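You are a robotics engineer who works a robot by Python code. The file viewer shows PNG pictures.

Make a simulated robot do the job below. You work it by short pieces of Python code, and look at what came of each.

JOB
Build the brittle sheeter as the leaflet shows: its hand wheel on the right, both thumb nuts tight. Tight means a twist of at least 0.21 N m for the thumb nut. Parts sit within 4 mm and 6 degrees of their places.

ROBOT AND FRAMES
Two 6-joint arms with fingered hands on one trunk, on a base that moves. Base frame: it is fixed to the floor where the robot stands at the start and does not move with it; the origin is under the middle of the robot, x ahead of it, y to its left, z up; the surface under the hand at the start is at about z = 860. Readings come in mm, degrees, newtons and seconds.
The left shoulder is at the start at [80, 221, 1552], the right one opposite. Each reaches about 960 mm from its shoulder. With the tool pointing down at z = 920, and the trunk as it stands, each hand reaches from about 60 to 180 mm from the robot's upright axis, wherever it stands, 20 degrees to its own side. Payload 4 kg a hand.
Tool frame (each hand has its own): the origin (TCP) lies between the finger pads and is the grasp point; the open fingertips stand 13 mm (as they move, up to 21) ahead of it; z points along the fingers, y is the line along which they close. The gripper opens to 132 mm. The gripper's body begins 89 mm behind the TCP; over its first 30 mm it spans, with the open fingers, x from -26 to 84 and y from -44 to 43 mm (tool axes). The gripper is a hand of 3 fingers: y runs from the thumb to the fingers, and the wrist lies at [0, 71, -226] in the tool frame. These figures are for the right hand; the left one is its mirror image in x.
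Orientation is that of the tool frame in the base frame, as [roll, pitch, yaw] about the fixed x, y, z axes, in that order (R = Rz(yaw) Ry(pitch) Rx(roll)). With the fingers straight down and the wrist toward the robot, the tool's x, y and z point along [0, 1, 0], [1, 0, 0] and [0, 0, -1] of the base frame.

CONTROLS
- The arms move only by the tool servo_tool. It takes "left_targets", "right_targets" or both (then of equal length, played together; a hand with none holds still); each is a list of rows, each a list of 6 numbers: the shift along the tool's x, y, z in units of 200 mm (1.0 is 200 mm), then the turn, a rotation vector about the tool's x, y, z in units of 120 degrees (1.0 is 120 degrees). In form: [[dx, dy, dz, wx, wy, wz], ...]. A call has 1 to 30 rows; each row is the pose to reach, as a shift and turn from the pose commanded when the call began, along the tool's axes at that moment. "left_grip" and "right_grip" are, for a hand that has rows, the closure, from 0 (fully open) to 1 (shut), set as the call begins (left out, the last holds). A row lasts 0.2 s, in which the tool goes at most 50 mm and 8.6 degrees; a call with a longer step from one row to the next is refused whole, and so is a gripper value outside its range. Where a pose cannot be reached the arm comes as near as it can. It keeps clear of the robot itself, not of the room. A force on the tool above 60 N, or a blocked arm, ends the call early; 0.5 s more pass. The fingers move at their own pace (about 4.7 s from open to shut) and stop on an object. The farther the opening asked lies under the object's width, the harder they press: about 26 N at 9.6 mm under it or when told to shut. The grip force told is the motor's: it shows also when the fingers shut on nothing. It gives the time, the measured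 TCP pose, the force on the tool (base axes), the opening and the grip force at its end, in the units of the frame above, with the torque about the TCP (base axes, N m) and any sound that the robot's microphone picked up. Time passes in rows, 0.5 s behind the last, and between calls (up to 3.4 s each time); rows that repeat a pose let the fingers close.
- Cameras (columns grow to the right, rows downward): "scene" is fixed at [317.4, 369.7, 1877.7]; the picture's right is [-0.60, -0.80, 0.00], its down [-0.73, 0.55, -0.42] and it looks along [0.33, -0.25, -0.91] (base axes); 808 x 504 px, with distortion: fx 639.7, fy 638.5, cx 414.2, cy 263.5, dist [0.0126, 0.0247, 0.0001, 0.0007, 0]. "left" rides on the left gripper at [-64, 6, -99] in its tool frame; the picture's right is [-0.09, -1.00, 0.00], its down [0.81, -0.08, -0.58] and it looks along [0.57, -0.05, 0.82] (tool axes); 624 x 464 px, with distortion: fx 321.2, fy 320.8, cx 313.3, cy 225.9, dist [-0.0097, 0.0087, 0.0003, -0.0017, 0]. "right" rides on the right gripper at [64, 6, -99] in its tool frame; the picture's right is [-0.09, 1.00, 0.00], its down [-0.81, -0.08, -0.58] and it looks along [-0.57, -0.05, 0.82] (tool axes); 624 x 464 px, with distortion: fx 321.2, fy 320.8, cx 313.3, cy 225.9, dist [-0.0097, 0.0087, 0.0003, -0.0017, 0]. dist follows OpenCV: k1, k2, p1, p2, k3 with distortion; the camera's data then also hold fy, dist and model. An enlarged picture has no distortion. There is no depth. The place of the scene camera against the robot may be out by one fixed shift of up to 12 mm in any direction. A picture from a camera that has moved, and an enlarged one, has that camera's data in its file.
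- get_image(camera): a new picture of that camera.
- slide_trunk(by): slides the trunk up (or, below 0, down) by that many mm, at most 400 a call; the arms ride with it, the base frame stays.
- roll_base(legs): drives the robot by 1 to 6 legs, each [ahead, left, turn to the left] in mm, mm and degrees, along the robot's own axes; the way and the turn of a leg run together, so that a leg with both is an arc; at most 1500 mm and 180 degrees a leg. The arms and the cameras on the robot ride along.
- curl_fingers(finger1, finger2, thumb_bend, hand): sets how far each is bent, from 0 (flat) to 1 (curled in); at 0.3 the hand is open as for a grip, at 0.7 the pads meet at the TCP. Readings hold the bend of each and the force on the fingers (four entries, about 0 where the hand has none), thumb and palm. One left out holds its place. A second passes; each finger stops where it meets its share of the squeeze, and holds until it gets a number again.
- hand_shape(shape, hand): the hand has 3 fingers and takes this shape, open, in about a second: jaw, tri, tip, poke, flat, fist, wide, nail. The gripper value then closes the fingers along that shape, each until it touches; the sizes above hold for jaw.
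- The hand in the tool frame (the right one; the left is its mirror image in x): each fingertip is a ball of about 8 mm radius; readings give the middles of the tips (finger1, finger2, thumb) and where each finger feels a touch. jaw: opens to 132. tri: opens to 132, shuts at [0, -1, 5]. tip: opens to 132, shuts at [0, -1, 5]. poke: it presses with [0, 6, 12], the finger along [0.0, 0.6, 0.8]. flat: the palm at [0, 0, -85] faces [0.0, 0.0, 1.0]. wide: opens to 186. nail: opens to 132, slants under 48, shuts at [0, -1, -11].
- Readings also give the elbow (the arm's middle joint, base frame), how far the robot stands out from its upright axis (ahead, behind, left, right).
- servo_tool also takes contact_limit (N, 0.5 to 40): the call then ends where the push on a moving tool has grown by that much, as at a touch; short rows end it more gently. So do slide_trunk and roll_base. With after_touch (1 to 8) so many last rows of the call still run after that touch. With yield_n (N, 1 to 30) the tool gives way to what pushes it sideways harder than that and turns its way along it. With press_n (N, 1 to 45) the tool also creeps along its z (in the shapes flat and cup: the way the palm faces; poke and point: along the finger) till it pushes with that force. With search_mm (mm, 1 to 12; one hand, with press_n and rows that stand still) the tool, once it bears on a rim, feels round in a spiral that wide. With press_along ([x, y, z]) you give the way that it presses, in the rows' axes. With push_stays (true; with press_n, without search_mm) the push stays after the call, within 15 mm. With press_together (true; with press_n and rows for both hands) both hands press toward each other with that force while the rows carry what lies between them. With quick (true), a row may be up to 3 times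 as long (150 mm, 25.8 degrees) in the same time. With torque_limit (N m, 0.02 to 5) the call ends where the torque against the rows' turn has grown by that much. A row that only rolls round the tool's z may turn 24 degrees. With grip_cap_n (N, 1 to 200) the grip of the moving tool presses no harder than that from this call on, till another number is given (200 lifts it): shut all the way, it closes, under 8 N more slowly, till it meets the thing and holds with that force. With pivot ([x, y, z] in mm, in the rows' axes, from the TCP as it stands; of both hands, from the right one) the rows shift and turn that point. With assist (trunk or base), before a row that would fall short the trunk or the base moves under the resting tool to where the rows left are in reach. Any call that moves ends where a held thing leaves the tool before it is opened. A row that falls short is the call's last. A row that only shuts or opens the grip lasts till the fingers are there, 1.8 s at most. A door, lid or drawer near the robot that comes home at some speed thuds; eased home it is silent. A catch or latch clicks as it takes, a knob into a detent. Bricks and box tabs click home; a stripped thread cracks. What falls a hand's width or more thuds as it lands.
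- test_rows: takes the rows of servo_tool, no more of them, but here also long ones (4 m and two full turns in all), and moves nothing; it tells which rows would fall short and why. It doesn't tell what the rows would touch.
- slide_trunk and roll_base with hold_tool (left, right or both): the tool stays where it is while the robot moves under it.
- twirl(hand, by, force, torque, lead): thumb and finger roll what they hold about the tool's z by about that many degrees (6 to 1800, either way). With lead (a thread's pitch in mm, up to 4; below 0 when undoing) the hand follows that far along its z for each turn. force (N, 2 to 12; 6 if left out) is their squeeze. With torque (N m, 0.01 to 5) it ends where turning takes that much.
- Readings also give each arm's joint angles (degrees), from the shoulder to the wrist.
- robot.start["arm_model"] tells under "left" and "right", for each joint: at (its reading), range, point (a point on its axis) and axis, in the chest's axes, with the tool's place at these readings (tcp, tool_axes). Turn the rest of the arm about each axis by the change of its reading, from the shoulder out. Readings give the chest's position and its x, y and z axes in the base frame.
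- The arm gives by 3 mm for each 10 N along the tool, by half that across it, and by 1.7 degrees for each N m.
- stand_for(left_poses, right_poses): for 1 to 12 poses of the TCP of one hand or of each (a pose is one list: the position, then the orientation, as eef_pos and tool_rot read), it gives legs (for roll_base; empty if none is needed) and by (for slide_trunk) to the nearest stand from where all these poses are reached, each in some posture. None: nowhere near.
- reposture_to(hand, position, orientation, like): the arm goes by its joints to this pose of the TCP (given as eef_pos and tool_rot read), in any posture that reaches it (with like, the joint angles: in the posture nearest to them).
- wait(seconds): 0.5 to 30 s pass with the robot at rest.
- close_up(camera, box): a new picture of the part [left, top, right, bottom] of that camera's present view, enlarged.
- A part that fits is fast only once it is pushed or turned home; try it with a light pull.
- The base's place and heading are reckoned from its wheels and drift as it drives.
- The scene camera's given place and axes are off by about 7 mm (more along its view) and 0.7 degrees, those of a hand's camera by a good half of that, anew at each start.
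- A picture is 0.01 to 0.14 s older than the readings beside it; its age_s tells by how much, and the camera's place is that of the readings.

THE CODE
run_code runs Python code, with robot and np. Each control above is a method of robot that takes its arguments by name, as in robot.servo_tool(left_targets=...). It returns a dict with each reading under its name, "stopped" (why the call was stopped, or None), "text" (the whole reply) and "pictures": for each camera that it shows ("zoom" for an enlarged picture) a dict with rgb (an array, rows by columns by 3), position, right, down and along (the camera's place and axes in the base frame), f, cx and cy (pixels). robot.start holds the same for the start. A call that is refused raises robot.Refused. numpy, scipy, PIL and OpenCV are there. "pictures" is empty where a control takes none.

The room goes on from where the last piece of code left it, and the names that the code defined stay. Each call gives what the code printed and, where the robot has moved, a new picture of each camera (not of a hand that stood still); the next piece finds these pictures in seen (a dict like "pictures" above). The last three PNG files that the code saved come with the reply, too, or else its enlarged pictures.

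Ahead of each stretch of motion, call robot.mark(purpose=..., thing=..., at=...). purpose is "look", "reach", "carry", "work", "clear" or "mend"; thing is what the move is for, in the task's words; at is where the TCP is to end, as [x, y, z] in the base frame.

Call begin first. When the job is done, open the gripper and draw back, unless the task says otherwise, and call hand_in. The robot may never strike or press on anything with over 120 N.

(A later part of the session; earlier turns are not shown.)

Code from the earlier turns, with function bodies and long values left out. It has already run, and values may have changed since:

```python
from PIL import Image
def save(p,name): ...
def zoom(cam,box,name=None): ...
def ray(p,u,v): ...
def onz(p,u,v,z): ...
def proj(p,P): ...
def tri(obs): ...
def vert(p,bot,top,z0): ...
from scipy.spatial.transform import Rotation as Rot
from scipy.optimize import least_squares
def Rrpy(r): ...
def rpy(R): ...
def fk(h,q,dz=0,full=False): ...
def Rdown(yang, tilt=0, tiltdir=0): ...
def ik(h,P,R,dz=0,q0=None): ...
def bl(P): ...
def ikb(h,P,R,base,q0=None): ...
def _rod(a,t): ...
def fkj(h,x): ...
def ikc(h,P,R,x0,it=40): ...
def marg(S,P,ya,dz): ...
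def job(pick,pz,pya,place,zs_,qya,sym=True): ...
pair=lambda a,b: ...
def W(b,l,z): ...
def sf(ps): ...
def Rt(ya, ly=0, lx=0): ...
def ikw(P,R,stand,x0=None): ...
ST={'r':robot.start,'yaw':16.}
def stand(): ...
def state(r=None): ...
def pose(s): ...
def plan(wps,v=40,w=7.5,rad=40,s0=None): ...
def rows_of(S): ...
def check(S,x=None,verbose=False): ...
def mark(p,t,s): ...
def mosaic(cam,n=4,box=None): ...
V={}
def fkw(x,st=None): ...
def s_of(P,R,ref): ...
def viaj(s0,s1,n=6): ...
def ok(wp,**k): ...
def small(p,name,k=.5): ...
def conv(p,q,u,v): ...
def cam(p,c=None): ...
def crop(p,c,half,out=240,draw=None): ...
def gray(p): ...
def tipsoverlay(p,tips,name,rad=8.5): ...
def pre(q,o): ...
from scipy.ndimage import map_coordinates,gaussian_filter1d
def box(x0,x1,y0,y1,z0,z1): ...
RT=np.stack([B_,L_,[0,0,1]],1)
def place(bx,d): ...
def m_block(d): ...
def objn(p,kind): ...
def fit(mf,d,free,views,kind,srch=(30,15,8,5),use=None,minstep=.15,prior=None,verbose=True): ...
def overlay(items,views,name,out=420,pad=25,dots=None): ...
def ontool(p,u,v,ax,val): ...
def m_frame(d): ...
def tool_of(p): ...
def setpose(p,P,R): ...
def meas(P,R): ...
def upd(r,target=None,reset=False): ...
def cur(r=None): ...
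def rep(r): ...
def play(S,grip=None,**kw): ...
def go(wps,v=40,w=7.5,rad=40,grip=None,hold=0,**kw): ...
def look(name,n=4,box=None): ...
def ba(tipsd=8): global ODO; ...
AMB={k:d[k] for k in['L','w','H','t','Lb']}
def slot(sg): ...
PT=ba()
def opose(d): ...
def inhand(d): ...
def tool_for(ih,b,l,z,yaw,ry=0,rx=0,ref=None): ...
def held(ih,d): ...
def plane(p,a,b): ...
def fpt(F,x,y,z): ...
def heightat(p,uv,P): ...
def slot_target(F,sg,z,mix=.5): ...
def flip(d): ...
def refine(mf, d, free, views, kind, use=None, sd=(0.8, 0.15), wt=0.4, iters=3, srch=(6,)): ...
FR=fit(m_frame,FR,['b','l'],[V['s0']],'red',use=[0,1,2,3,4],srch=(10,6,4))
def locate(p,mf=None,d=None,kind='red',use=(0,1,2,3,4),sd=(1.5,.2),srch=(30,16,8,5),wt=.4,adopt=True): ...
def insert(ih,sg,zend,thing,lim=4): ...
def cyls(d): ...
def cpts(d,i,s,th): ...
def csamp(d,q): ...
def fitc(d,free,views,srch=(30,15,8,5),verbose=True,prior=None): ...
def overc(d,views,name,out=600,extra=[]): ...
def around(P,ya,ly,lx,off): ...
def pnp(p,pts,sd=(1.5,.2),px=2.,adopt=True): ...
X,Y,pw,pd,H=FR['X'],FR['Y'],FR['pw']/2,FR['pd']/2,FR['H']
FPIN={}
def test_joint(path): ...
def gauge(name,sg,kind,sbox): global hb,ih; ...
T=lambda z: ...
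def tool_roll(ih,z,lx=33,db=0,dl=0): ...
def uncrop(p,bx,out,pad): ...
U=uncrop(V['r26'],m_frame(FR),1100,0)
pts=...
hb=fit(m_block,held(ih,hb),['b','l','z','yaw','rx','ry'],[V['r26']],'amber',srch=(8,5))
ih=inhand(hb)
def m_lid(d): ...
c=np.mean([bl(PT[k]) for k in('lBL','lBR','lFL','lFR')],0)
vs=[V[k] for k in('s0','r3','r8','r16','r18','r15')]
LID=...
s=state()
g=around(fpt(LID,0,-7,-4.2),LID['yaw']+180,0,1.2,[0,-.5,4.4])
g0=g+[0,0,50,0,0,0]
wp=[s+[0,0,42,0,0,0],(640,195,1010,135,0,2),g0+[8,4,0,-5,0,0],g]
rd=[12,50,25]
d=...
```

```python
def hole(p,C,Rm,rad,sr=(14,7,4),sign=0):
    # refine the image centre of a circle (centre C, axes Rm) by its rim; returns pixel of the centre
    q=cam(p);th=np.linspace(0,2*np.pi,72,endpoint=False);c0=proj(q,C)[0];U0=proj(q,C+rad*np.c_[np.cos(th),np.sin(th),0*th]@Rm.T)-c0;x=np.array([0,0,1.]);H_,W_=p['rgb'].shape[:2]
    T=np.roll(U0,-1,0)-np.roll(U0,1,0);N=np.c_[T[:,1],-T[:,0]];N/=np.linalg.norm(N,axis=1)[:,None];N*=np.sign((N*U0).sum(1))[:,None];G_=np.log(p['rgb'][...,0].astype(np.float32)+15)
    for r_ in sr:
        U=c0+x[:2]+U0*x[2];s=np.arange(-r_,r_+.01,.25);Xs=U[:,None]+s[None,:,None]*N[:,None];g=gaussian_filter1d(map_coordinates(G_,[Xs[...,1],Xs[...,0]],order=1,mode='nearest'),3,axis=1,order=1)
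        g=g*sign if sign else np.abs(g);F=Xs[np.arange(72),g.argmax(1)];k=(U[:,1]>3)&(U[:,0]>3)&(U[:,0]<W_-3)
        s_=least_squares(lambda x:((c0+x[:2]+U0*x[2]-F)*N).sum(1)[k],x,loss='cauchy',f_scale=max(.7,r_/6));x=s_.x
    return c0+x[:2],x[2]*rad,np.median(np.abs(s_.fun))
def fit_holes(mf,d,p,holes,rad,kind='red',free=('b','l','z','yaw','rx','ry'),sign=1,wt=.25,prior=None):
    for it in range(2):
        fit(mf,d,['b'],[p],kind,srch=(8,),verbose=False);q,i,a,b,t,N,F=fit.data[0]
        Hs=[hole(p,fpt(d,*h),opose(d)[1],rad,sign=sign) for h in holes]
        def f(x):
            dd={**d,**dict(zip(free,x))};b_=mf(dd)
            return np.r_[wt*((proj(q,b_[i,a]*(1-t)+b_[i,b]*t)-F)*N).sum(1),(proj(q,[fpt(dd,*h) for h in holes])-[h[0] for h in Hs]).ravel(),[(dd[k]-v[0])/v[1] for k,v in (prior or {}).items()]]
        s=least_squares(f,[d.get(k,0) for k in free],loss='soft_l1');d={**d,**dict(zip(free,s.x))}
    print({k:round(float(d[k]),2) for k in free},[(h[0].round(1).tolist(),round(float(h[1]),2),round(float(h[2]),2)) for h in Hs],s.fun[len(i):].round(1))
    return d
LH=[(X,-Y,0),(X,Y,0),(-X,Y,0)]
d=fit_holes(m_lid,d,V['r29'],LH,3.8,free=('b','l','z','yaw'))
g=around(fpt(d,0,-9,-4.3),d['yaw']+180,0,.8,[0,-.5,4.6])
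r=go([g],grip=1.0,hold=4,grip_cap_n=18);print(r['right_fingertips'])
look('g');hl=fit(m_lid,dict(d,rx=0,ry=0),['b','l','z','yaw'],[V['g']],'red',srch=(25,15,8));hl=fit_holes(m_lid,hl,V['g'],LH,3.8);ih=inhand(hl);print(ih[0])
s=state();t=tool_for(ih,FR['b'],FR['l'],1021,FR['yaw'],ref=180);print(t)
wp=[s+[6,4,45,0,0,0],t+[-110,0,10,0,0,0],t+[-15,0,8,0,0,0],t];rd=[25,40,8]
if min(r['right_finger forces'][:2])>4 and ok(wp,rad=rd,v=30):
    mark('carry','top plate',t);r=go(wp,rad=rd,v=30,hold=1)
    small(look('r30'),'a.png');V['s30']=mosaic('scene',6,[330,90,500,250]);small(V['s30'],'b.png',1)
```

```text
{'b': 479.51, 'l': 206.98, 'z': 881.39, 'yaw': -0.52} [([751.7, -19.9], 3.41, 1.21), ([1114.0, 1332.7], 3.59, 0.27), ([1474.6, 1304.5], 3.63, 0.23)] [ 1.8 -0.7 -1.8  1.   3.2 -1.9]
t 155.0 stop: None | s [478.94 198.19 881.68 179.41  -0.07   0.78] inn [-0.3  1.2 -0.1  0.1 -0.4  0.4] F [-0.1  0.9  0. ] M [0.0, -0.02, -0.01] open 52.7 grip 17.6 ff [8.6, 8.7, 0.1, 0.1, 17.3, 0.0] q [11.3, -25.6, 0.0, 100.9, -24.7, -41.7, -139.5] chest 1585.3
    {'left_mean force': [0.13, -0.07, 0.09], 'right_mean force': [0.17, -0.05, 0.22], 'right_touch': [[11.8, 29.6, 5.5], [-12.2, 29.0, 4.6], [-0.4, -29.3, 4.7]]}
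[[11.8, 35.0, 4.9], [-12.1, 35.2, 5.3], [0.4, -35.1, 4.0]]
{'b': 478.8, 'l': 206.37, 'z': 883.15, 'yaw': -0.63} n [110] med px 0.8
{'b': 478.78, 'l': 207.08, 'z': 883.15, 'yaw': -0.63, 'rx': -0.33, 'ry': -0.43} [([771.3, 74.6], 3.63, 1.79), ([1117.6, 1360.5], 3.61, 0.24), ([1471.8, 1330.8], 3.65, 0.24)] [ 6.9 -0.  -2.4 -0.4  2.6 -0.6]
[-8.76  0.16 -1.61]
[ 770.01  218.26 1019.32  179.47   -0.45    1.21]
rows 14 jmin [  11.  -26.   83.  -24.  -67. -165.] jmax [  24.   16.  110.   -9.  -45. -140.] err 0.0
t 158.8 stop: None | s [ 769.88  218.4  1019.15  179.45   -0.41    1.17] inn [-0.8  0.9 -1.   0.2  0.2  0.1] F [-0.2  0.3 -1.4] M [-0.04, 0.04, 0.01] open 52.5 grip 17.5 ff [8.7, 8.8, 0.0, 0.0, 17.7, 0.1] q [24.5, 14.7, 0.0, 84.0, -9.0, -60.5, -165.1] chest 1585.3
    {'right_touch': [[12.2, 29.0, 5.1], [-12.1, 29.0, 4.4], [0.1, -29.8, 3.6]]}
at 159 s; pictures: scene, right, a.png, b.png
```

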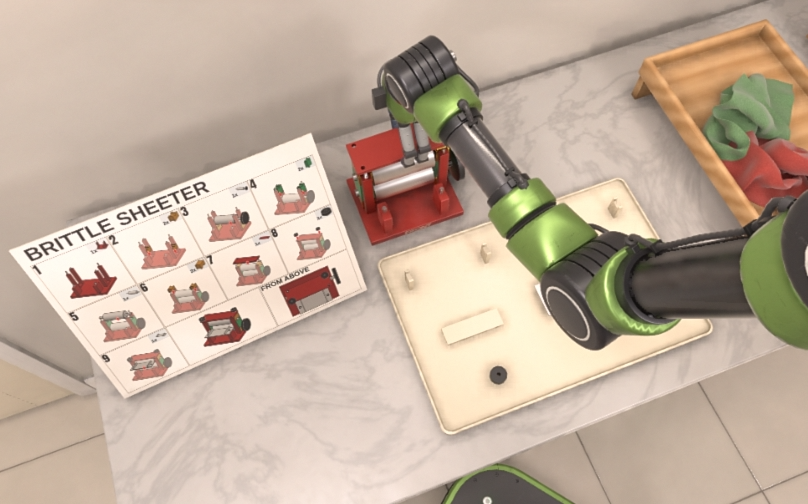

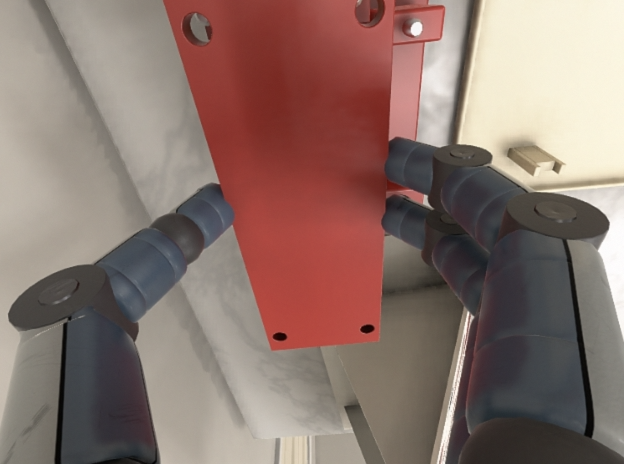

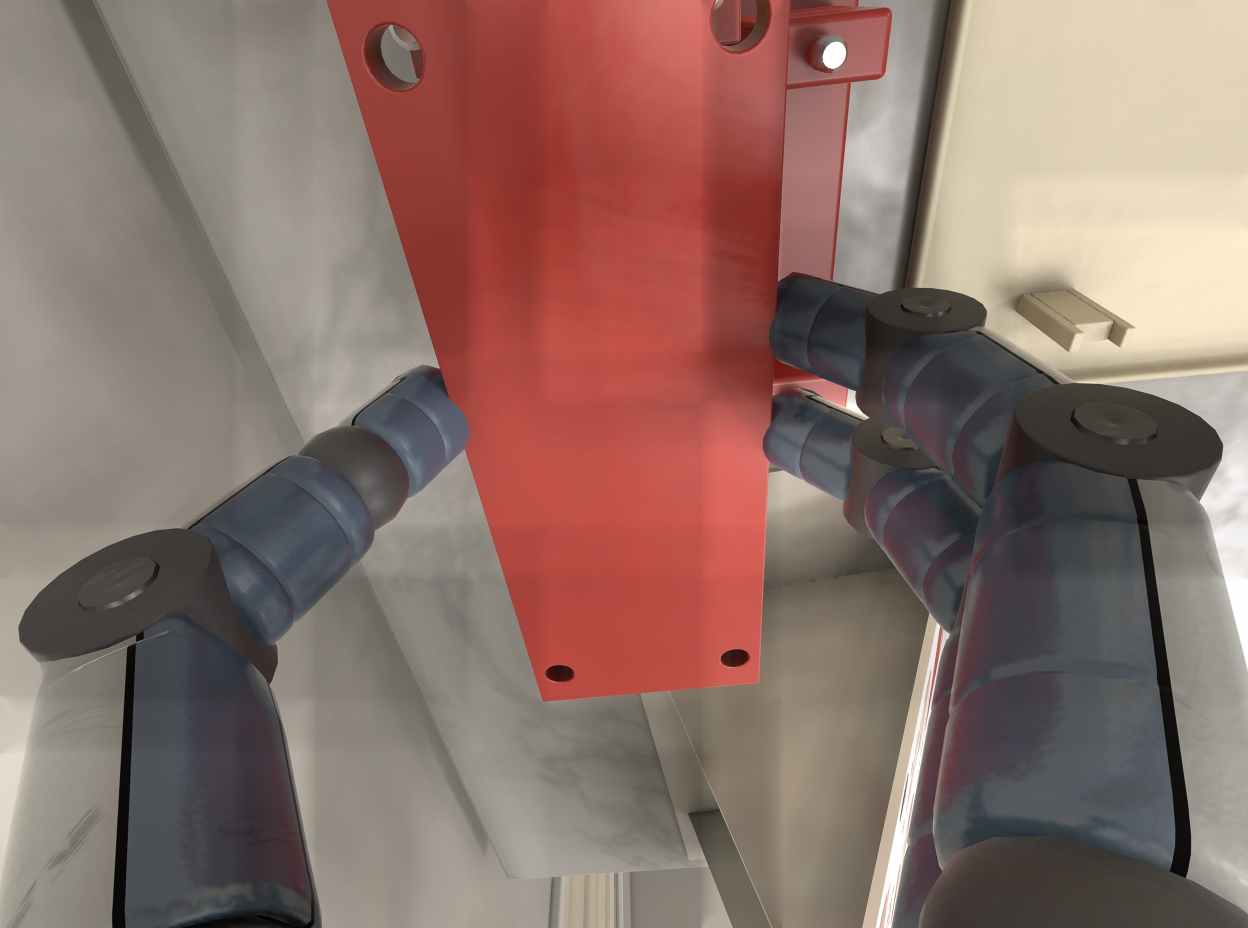

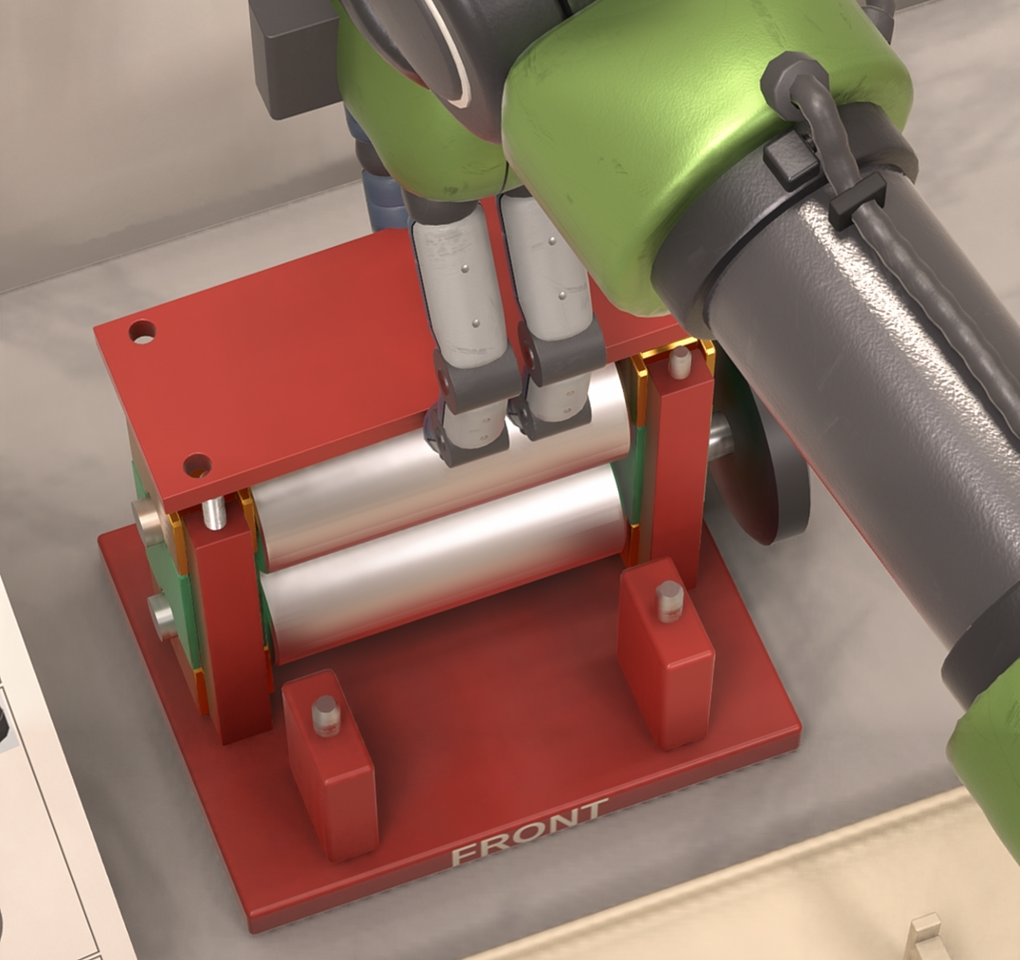

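```python
im1,A1_=crop(V['r30'],(790,100),100,600);im2,A2_=crop(V['r30'],(1560,100),150,600);Image.fromarray(np.hstack([im1,im2])).save('a.png')
def solve_obj(d,obs,fobs,p,free=('b','l','z','yaw','rx','ry'),sd=(1.5,.2),adopt=True):
    # obs: (view, local point, pixel, sigma) on the held thing; fobs: (world point, pixel, sigma) in hand view p
    P0,R0=p['tool']
    def vv(x):
        q=dict(p);setpose(q,P0+RT@x[:3],Rot.from_rotvec(RT@np.radians(x[3:])).as_matrix()@R0);return q
    def f(x):
        dd={**d,**dict(zip(free,x[6:]))};q=cam(vv(x[:6]))
        return np.concatenate([(proj(q if v is p else cam(v),fpt(dd,*h))[0]-uv)/sg for v,h,uv,sg in obs]+[(proj(q,Xw)[0]-uv)/sg for Xw,uv,sg in fobs]+[x[:6]/np.repeat(sd,3)])
    s=least_squares(f,np.r_[np.zeros(6),[d[k] for k in free]]);d={**d,**dict(zip(free,s.x[6:]))}
    print('hand',s.x[:6].round(2),{k:round(float(d[k]),2) for k in free},'res',s.fun[:-6].round(1),'sd',np.sqrt(np.diag(np.linalg.inv(s.jac.T@s.jac)))[6:])
    if adopt: setpose(p,*vv(s.x[:6])['tool']);ST['C']=p['tool'];ST['var']=.03
    return d
r30,s30=V['r30'],V['s30'];hl=held(ih,hl)
obs=[(r30,(X,-Y,0),(790.5,112.5),2),(r30,(-X,-Y,0),(1480.5,38),3),(r30,(X,Y,0),(1120,1347),1.5),(r30,(-X,Y,0),(1470.5,1316),1.5),(s30,(X,Y,0),(142,331.5),1),(s30,(-X,Y,0),(197.5,466),1)]
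fobs=[(fpt(FR,*FPIN['R']),(1668.5,108.5),4)]
e=solve_obj(hl,obs,fobs,r30,adopt=False);print(FR['b'],FR['l'],FR['yaw'])
```

```text
hand [-0.52  0.71 -1.13 -0.03 -0.06  0.04] {'b': 768.93, 'l': 230.27, 'z': 1017.79, 'yaw': -0.5, 'rx': -1.47, 'ry': -0.56} res [ 0.3  1.   0.2 -1.5 -0.1  0.2 -0.5 -0.1  0.1  0.4 -0.  -0.6 -0.2 -0.1] sd [0.39 0.2  0.74 0.19 0.28 0.4 ]
769.97 227.0083701362002 -0.52
at 159 s; pictures: a.png
```

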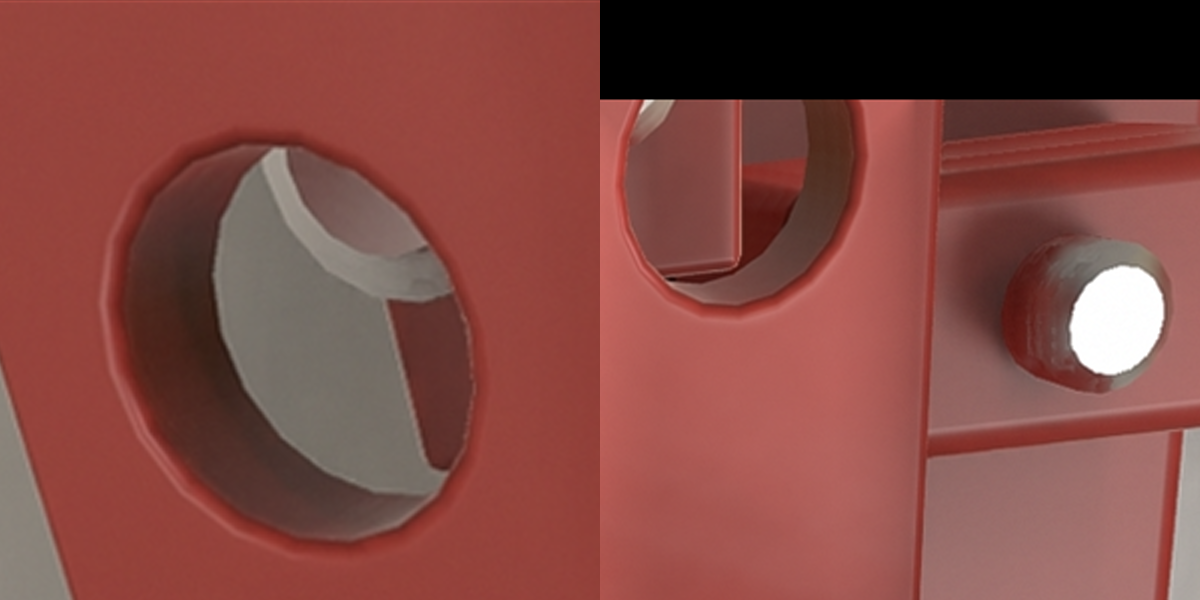

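```python
fobs+=[(fpt(FR,-X-pd,-Y+pw,H),(1481,84),3),(fpt(FR,X,-Y,H+21.8),(818,50),6)]
hl=solve_obj(hl,obs,fobs,r30);ih=inhand(hl)
t=tool_for(ih,FR['b'],FR['l'],1016.8,FR['yaw'],ref=180);r=go([t],hold=1)
look('r31');V['s31']=mosaic('scene',6,[330,90,500,250])
im1,A1_=crop(V['r31'],(790,100),100,600);im2,A2_=crop(V['r31'],(1560,100),150,600);im3,_=crop(V['s31'],(180,430),150,600);Image.fromarray(np.hstack([im1,im2,im3])).save('a.png')
```

```text
hand [-0.16  0.53 -1.46 -0.08 -0.    0.1 ] {'b': 769.29, 'l': 230.11, 'z': 1017.42, 'yaw': -0.45, 'rx': -1.52, 'ry': -0.52} res [ 0.4  1.2  0.2 -1.3 -0.1  0.2 -0.5 -0.2  0.4  0.4  0.4 -0.9  0.6  0.6
 -0.4 -1.1 -0.3  0.3] sd [0.25 0.15 0.6  0.16 0.28 0.4 ]
t 159.4 stop: None | s [ 770.14  216.15 1016.92  179.49   -1.86    1.63] inn [ 0.5  1.4  1.4  0.4 -0.3  0. ] F [ 1.1  0.1 -2. ] M [-0.01, -0.01, 0.02] open 52.5 grip 18.0 ff [8.8, 8.9, 0.0, 0.0, 17.6, 0.0] q [25.6, 14.8, 0.0, 83.8, -6.7, -60.4, -166.0] chest 1585.3
    {'right_touch': [[11.7, 28.8, 5.5], [-11.9, 28.7, 4.8], [-0.4, -29.1, 4.3]]}
at 159 s; pictures: scene, a.png
```

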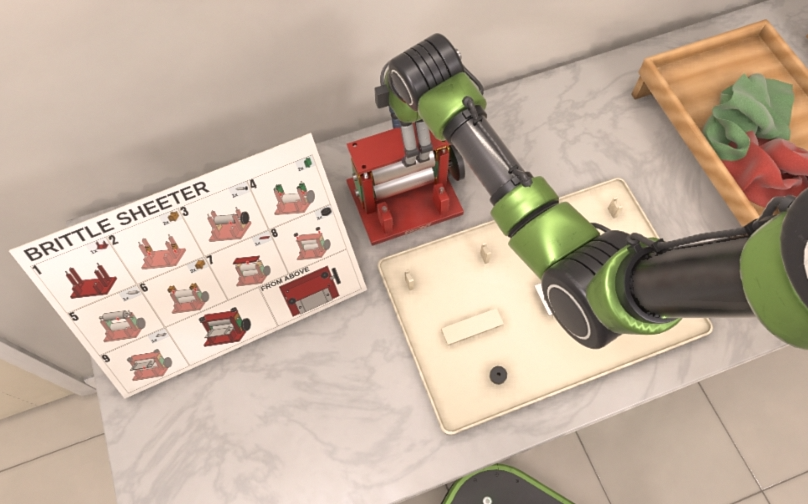

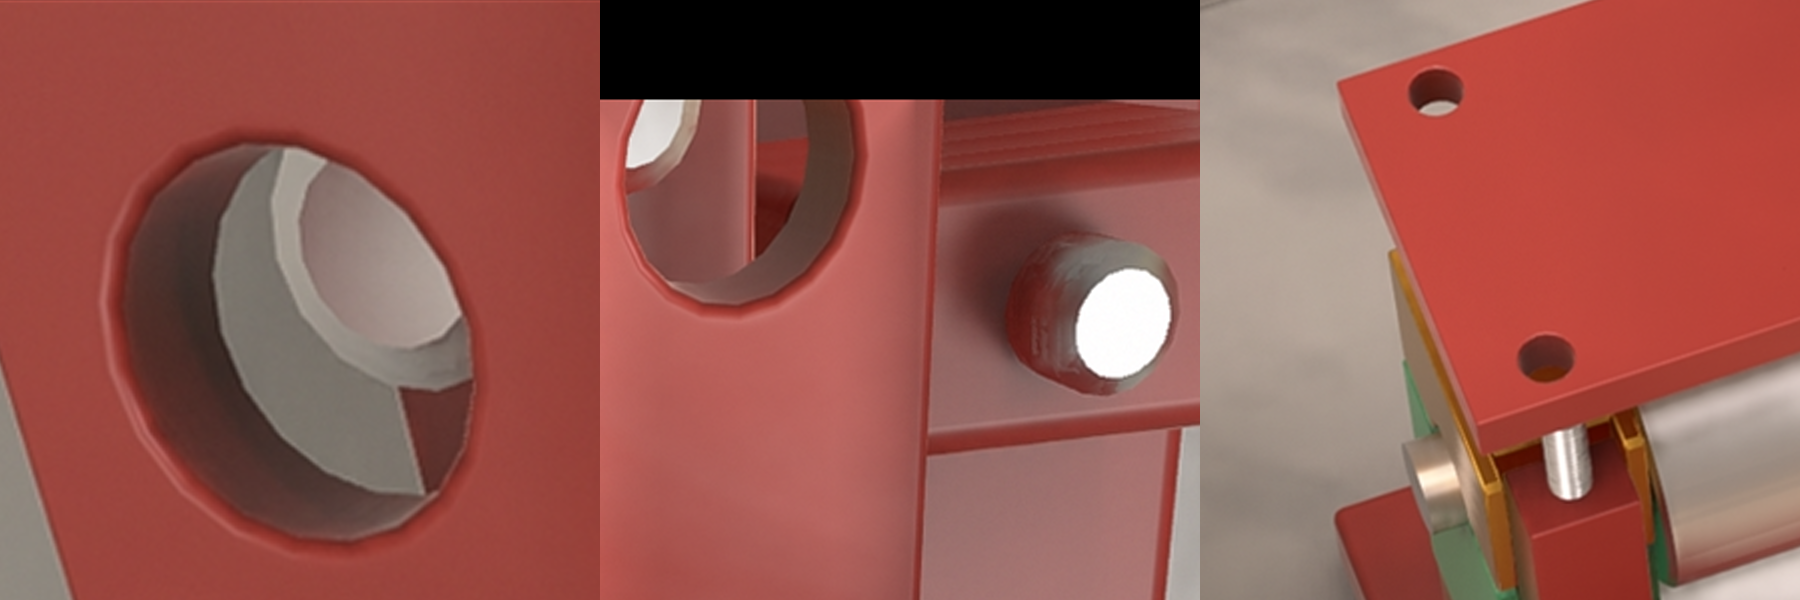

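```python
r31,s31=V['r31'],V['s31']
obs=[(r31,)+o_[1:] for o_ in obs[:4]]+[(s31,(X,Y,0),(148,325.5),1),(s31,(-X,Y,0),(203,459),1)]
fobs=[(fpt(FR,*FPIN['R']),(1671.5,111.5),4),(fpt(FR,X,-Y,H+21.8),(818.3,82.3),2)]
hl=solve_obj(held(ih,hl),obs,fobs,r31);ih=inhand(hl)
T=lambda z:tool_for(ih,FR['b'],FR['l']-.1,z,FR['yaw'],ref=180)
mark('carry','top plate',T(995))
r=play(np.array([T(hl['z']-.3),T(hl['z']-1)]+[T(z) for z in np.arange(hl['z']-2.5,991,-2)]),contact_limit=4);print(held(ih,{}))
a=zoom('scene',[330,100,480,230],'a.png');a=zoom('right',[150,0,450,120],'b.png')
```

```text
hand [-0.2   1.03 -0.23 -0.08  0.   -0.03] {'b': 769.76, 'l': 228.16, 'z': 1016.78, 'yaw': -0.56, 'rx': -0.04, 'ry': -0.02} res [ 0.4  1.1  0.2 -1.3 -0.2  0.2 -0.6 -0.1  0.3  0.4  0.5 -0.6  0.2 -0.4
 -0.  -0.2] sd [0.27 0.12 0.62 0.13 0.28 0.39]
t 162.6 stop: None | s [770.14 215.86 992.55 179.49  -1.86   1.6 ] inn [ 0.6 -1.   3.3  0.3 -0.3  0.1] F [ 0.4 -0.3 -2.5] M [-0.05, -0.01, 0.01] open 52.7 grip 18.1 ff [9.2, 8.7, 0.0, 0.0, 18.0, 0.1] q [25.8, 14.7, 0.0, 80.4, -6.8, -56.8, -165.7] chest 1585.3
    {'right_touch': [[12.5, 29.0, 4.5], [-11.2, 29.5, 5.2], [-0.8, -29.0, 4.1]]}
{'b': np.float64(770.0224448659), 'l': np.float64(226.82817151792972), 'z': np.float64(992.5565401453686), 'yaw': np.float64(-0.5333382217386975), 'ry': np.float64(-0.02715284046115104), 'rx': np.float64(0.02153237427966684)}
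at 163 s; pictures: scene, right, a.png, b.png
```

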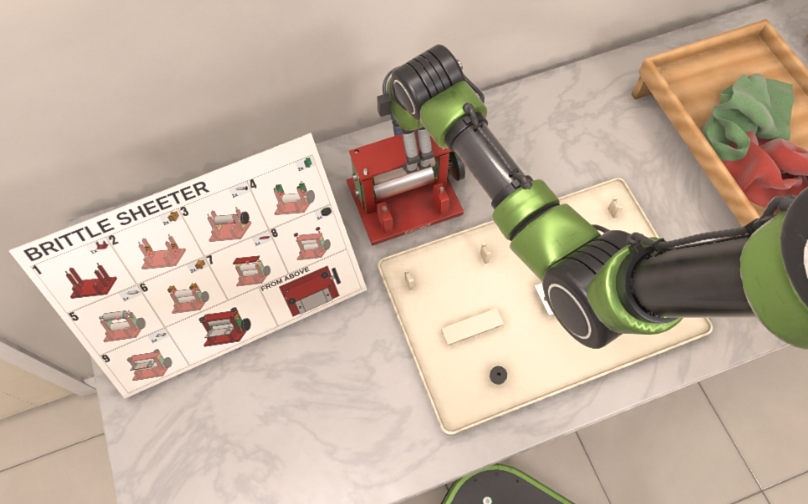

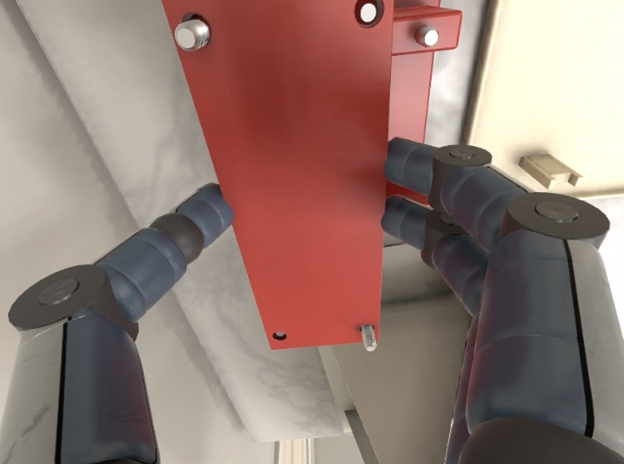

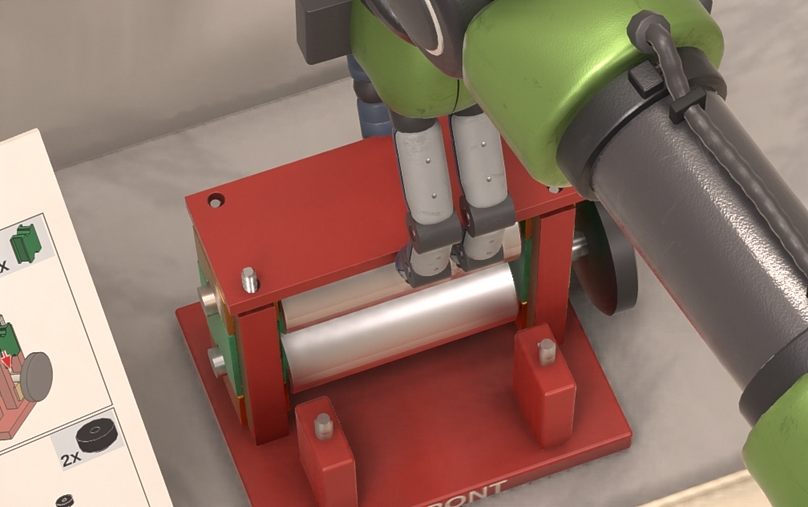

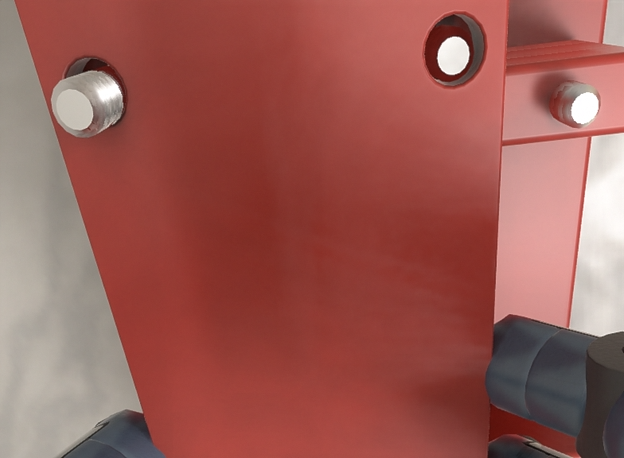

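```python
def m_nut(d): # three crossed boxes make a 12-gon; origin at top centre
    a=d['D']/2;h=a*np.tan(np.pi/12);o=[]
    for k in range(6): o.append(box(-a,a,-h,h,-d['H'],0)@Rot.from_euler('z',30*k,degrees=True).as_matrix().T)
    return place(o,d)
NUT={};rows_=[]
for n,ks in dict(N1=('s0','r3','r2','r20'),N2=('s0','r4','r18','r8')).items():
    c=bl(PT[n]);best=None
    for y0 in(0,10,20):
        e=fit(m_nut,dict(b=c[0],l=c[1],z=c[2],yaw=y0,D=27,H=14),['b','l','yaw','D','H'],[V[k] for k in ks[:3]],'dark',srch=(20,10,6,4),verbose=False)
        sc_=sum(len(x[1]) for x in fit.data)
        if best is None or sc_>best[0]: best=(sc_,e)
    NUT[n]=e=best[1];print(n,{k:round(float(v),2) for k,v in e.items()})
    rows_.append(np.hstack([crop(V[k],proj(cam(V[k]),PT[n]-[0,0,7])[0],V[k]['f']*24/np.linalg.norm(V[k]['position']-PT[n]),340)[0] for k in ks]))
Image.fromarray(np.vstack(rows_)).save('a.png');a=zoom('scene',[290,200,345,245],'b.png')
```

```text
N1 {'b': 534.81, 'l': -27.26, 'z': 881.06, 'yaw': 5.52, 'D': 26.71, 'H': 12.06}
N2 {'b': 389.74, 'l': 207.71, 'z': 880.95, 'yaw': -3.19, 'D': 27.13, 'H': 15.38}
at 163 s; pictures: a.png, b.png
```

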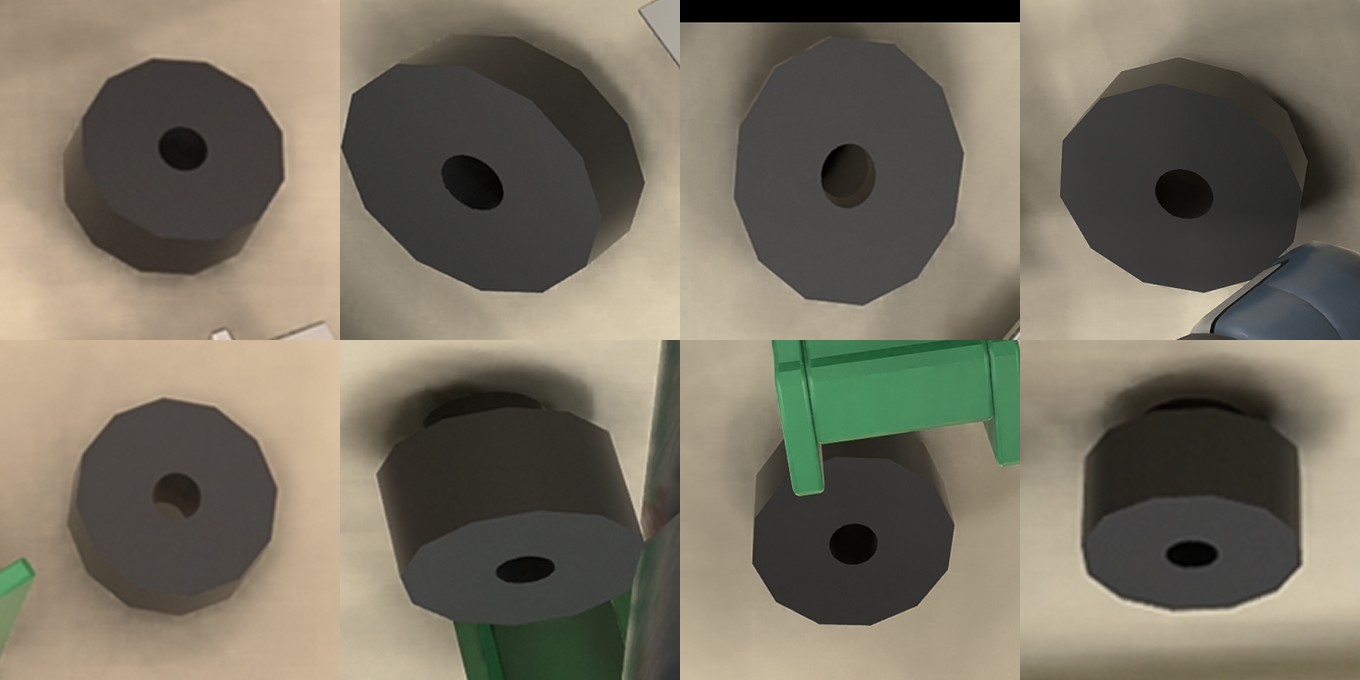

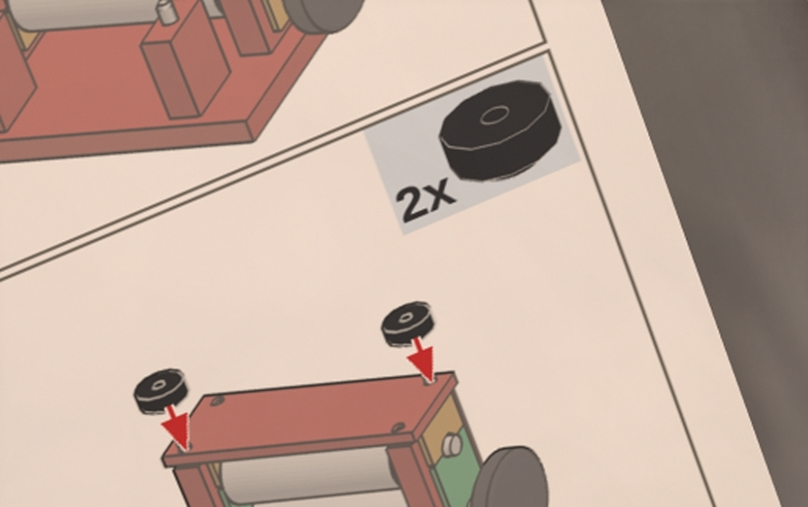

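```python
s=state();o=NUT['N1'];g=np.array([o['b'],o['l'],881.2,65.5,0,1.5])
wp=[s+[0,0,45,-3,0,0],(640,70,1010,110,0,1),g+[3,3,55,3,0,0],g];rd=[15,50,25]
if ok(wp,rad=rd):
    mark('clear','top plate',wp[0]);r=upd(robot.hand_shape(shape='tip',hand='right'));rep(r);print(r['right_fingertips'],r['right_bend'])
    mark('reach','thumb nut',g);r=go(wp[:3],rad=rd,grip=0.68);print(r['right_fingertips'],r['right_bend'])
    look('r32');d=fit(m_nut,dict(o,H=12),['b','l'],[V['r32']],'dark',srch=(30,15,8,5));overlay([m_nut(d)],[V['r32']],'a.png',500,100)
    V['s32']=mosaic('scene',6,[330,90,500,250]);small(V['s32'],'b.png',1)
```

```text
rows 19 jmin [  25.   -6.   81.  -39.  -94. -164.] jmax [ 51.  16. 100.  -8. -59. -75.] err 0.0
t 163.5 stop: None | s [770.16 215.81 992.79 179.49  -1.88   1.59] inn [ 0.3 -0.7  3.2  0.2 -0.2 -0.1] F [0.  0.3 0.8] M [0.01, 0.02, -0.03] open 130.8 grip 0.1 ff [0.1, 0.0, 0.1, 0.0, 0.0, 0.0] q [25.8, 14.7, 0.0, 80.4, -6.8, -56.8, -165.7] chest 1585.3
[[11.9, 71.2, 5.9], [-11.6, 70.3, 6.5], [0.3, -73.4, 5.0]] [0.32, 0.32, 0.3]
t 167.5 stop: None | s [537.81 -24.31 936.58  68.51   0.     1.52] inn [-0.  -0.4  3.2 -0.2  0.  -0. ] F [ 0.5 -0.9  0.6] M [-0.03, 0.01, 0.0] open 43.0 grip 0.1 ff [0.0, 0.0, 0.0, 0.1, 0.0, 0.0] q [50.7, -7.1, 0.0, 96.6, -37.9, -94.3, -83.5] chest 1585.2
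[[12.0, 30.0, 5.8], [-11.6, 28.3, 4.8], [-0.3, -31.4, 3.2]] [0.57, 0.57, 0.57]
{'b': 534.24, 'l': -27.37} n [98] med px 1.08
at 168 s; pictures: scene, right, a.png, b.png
```

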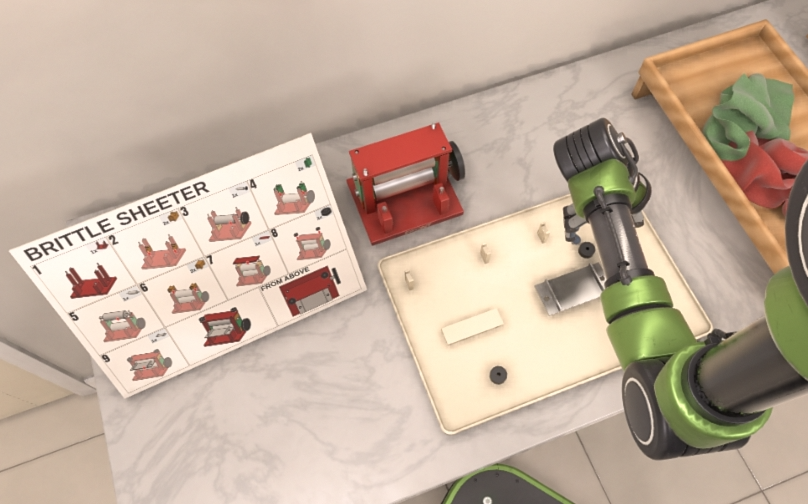

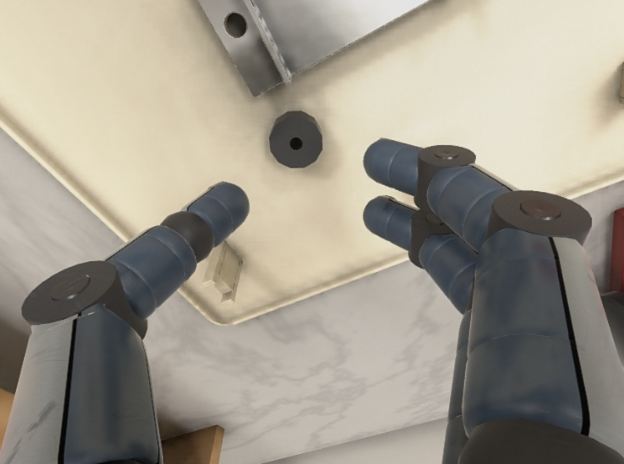

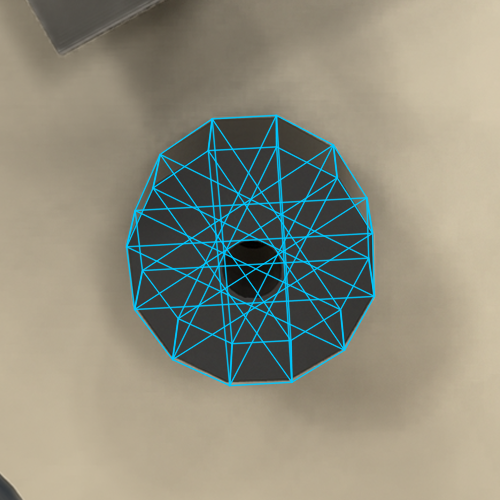

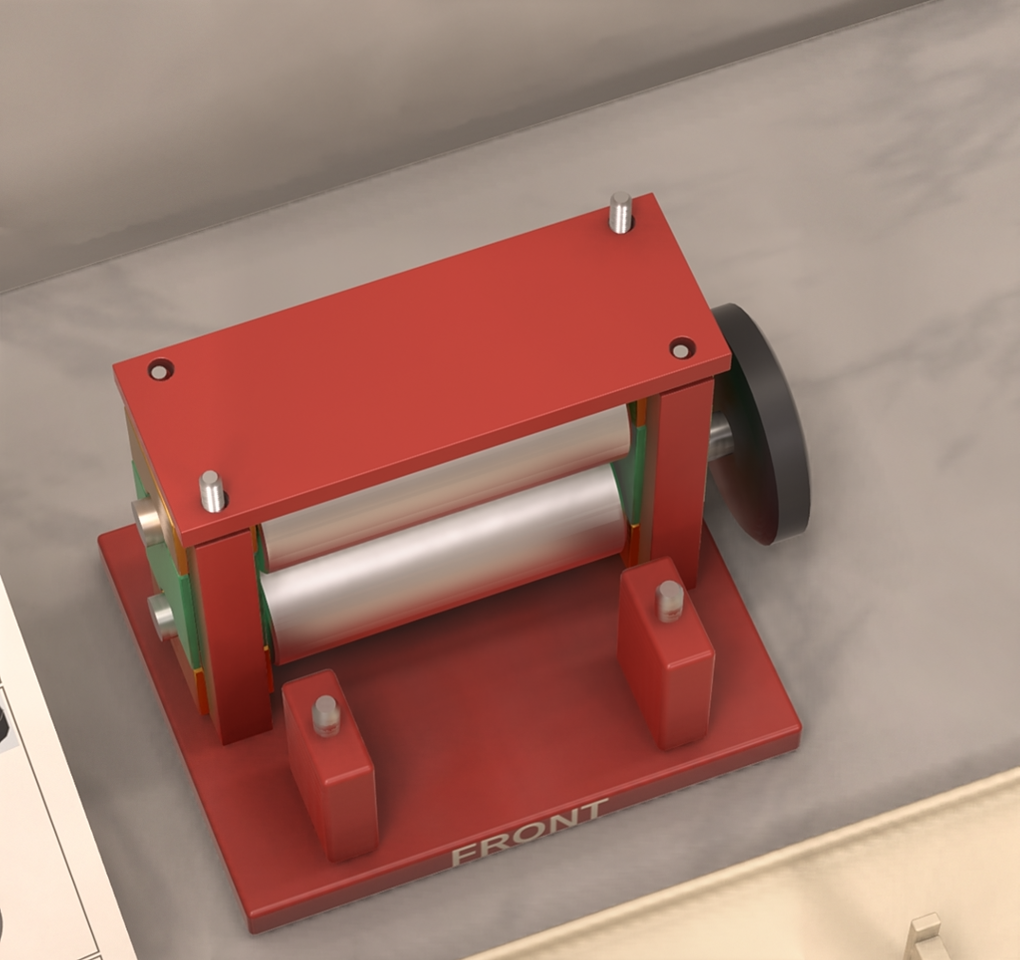

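```python
e=fit(m_nut,dict(d,D=26.9),['b','l','z','yaw'],[V['r32']],'dark',srch=(8,5))
P,R=cur();ST['C']=(P+[0,0,1.5],R);ST['var']=.4
g=np.array([d['b']+.3,d['l']-.3,881.0,65.5,0,1.5]);r=go([g+[0,0,20,0,0,0],g],v=20,rad=15,hold=1)
look('r33',4,[150,60,470,330]);d=fit(m_nut,dict(d,D=26.9),['b','l'],[V['r33']],'dark',srch=(30,15,8));d=fit(m_nut,d,['b','l','z','yaw'],[V['r33']],'dark',srch=(8,5));overlay([m_nut(d)],[V['r33']],'a.png',600,200);print(state())
```

```text
{'b': 535.0, 'l': -27.84, 'z': 878.31, 'yaw': 4.93} n [97] med px 0.4
t 169.1 stop: None | s [534.16 -26.98 880.4   65.42  -0.     1.53] inn [-1.2  2.2 -1.9 -0.1 -0.   0.2] F [0.3 0.8 0. ] M [0.03, -0.03, 0.0] open 43.0 grip 0.0 ff [0.0, 0.0, 0.0, 0.0, 0.0, 0.0] q [51.4, -5.0, 0.0, 84.3, -37.6, -87.9, -75.3] chest 1585.2
{'b': 535.13, 'l': -27.16} n [126] med px 0.57
{'b': 535.11, 'l': -27.16, 'z': 881.09, 'yaw': 4.56} n [122] med px 0.47
[533.63 -26.85 880.28  65.4    0.02   1.54]
at 169 s; pictures: scene, right, a.png
```

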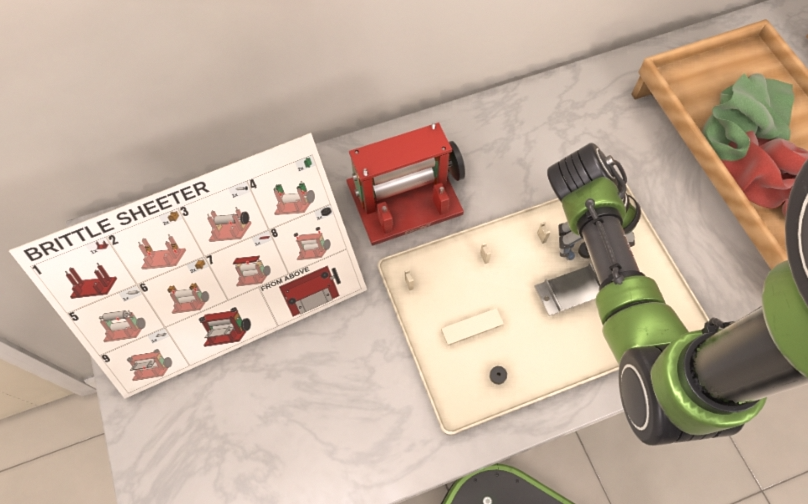

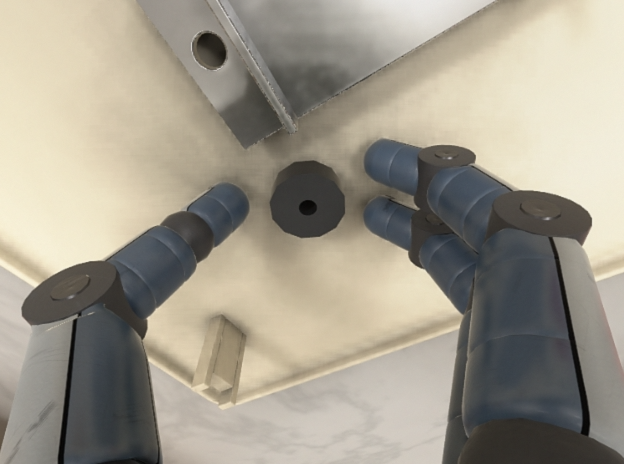

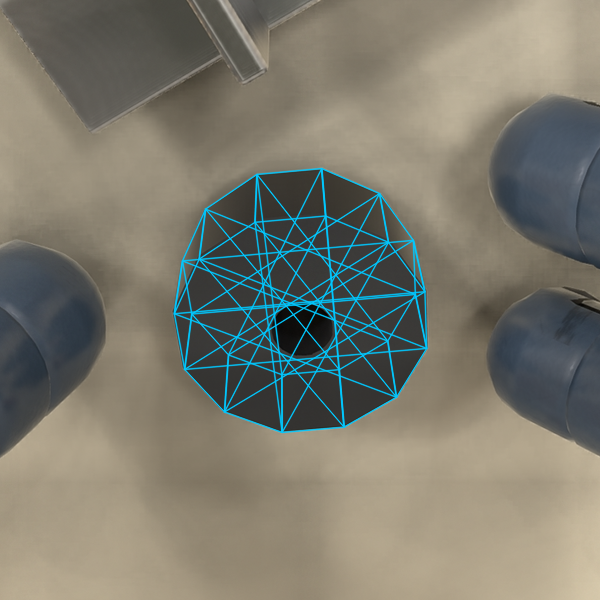

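```python
r=go([(d['b']+.3,d['l'],880.6,64.8,0,0)],grip=1.0,hold=4,grip_cap_n=10);print(r['right_fingertips'])
look('g',4,[180,90,440,300]);hn=fit(m_nut,dict(d,rx=0,ry=0),['b','l'],[V['g']],'dark',srch=(25,15,8));hn=fit_holes(m_nut,hn,V['g'],[(0,0,0)],3.2,'dark',prior=dict(rx=(0,.7),ry=(0,.7)));ih=inhand(hn);print(ih[0])
STUD={'BR':bl(fpt(FR,X,-Y,H+21.8)),'FL':bl(fpt(FR,-X,Y,H+21.8))};print(STUD)
def over(S_,ztop,ya,ih): return around(W(S_[0],S_[1],ztop),ya,0,0,ih[0])
s=state();t=over(STUD['BR'],1006.8+16.7+14,150,ih);print(t)
wp=[s+[2,2,60,5,0,0],(700,110,1040,135,0,0),t];rd=[25,50]
if min(r['right_finger forces'][:2])>2 and ok(wp,rad=rd):
    mark('carry','thumb nut',t);r=go(wp,rad=rd,hold=1);print(r['right_fingertips'],[ (k,v) for k,v in r.items() if 'allow' in k])
    small(look('r34'),'a.png');V['s34']=mosaic('scene',6,[330,90,500,250]);small(V['s34'],'b.png',1)
```

```text
t 170.7 stop: None | s [535.09 -27.07 880.23  64.79   0.    -0.  ] inn [-1.4  0.4 -1.6  0.   0.   0. ] F [0.6 0.4 0.5] M [0.01, -0.02, 0.01] open 19.5 grip 10.0 ff [4.8, 3.5, 0.0, 0.1, 8.3, 0.0] q [50.4, -4.4, 0.0, 83.4, -38.9, -88.9, -73.9] chest 1585.2
    {'left_mean force': [0.04, -0.12, 0.14], 'right_mean force': [-0.2, 0.02, 0.29], 'right_touch': [[7.9, 11.0, 4.9], [-6.7, 13.9, 5.3], [-1.3, -12.7, 3.8]]}
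[[11.7, 14.8, 4.4], [-11.9, 17.2, 4.5], [-0.6, -19.4, 2.6]]
{'b': 535.22, 'l': -27.68} n [70] med px 0.6
{'b': 534.97, 'l': -27.29, 'z': 881.7, 'yaw': 7.15, 'rx': -0.27, 'ry': -0.11} [([505.0, 464.7], 3.31, 0.22)] [ 0.2  1.6 -0.4 -0.2]
[-0.31 -0.06 -1.56]
{'BR': array([ 791.85,  158.71, 1006.8 ]), 'FL': array([ 748.09,  295.31, 1006.8 ])}
[ 791.65  158.47 1035.94  150.      0.      0.  ]
rows 14 jmin [  28.   -7.   80.  -40.  -94. -138.] jmax [ 50.  19. 100. -26. -69. -76.] err 0.0
t 174.3 stop: None | s [ 791.95  158.24 1035.64  150.01   -0.02    0.02] inn [ 1.5 -1.2 -1.5 -0.1 -0.1 -0.1] F [-0.   0.1 -0.2] M [0.0, 0.0, 0.01] open 19.5 grip 9.8 ff [4.9, 3.5, 0.0, 0.0, 8.5, 0.0] q [28.1, 18.7, 0.0, 80.9, -25.5, -68.4, -138.3] chest 1586.7
    {'right_touch': [[7.8, 10.9, 5.0], [-7.0, 12.8, 6.1], [-1.1, -13.5, 4.5]]}
[[11.7, 14.8, 4.4], [-11.9, 17.2, 4.5], [-0.6, -19.4, 2.6]] [("right joints allow a turn about the tool's z of", [100.0, -20.0])]
at 174 s; pictures: scene, right, a.png, b.png
```

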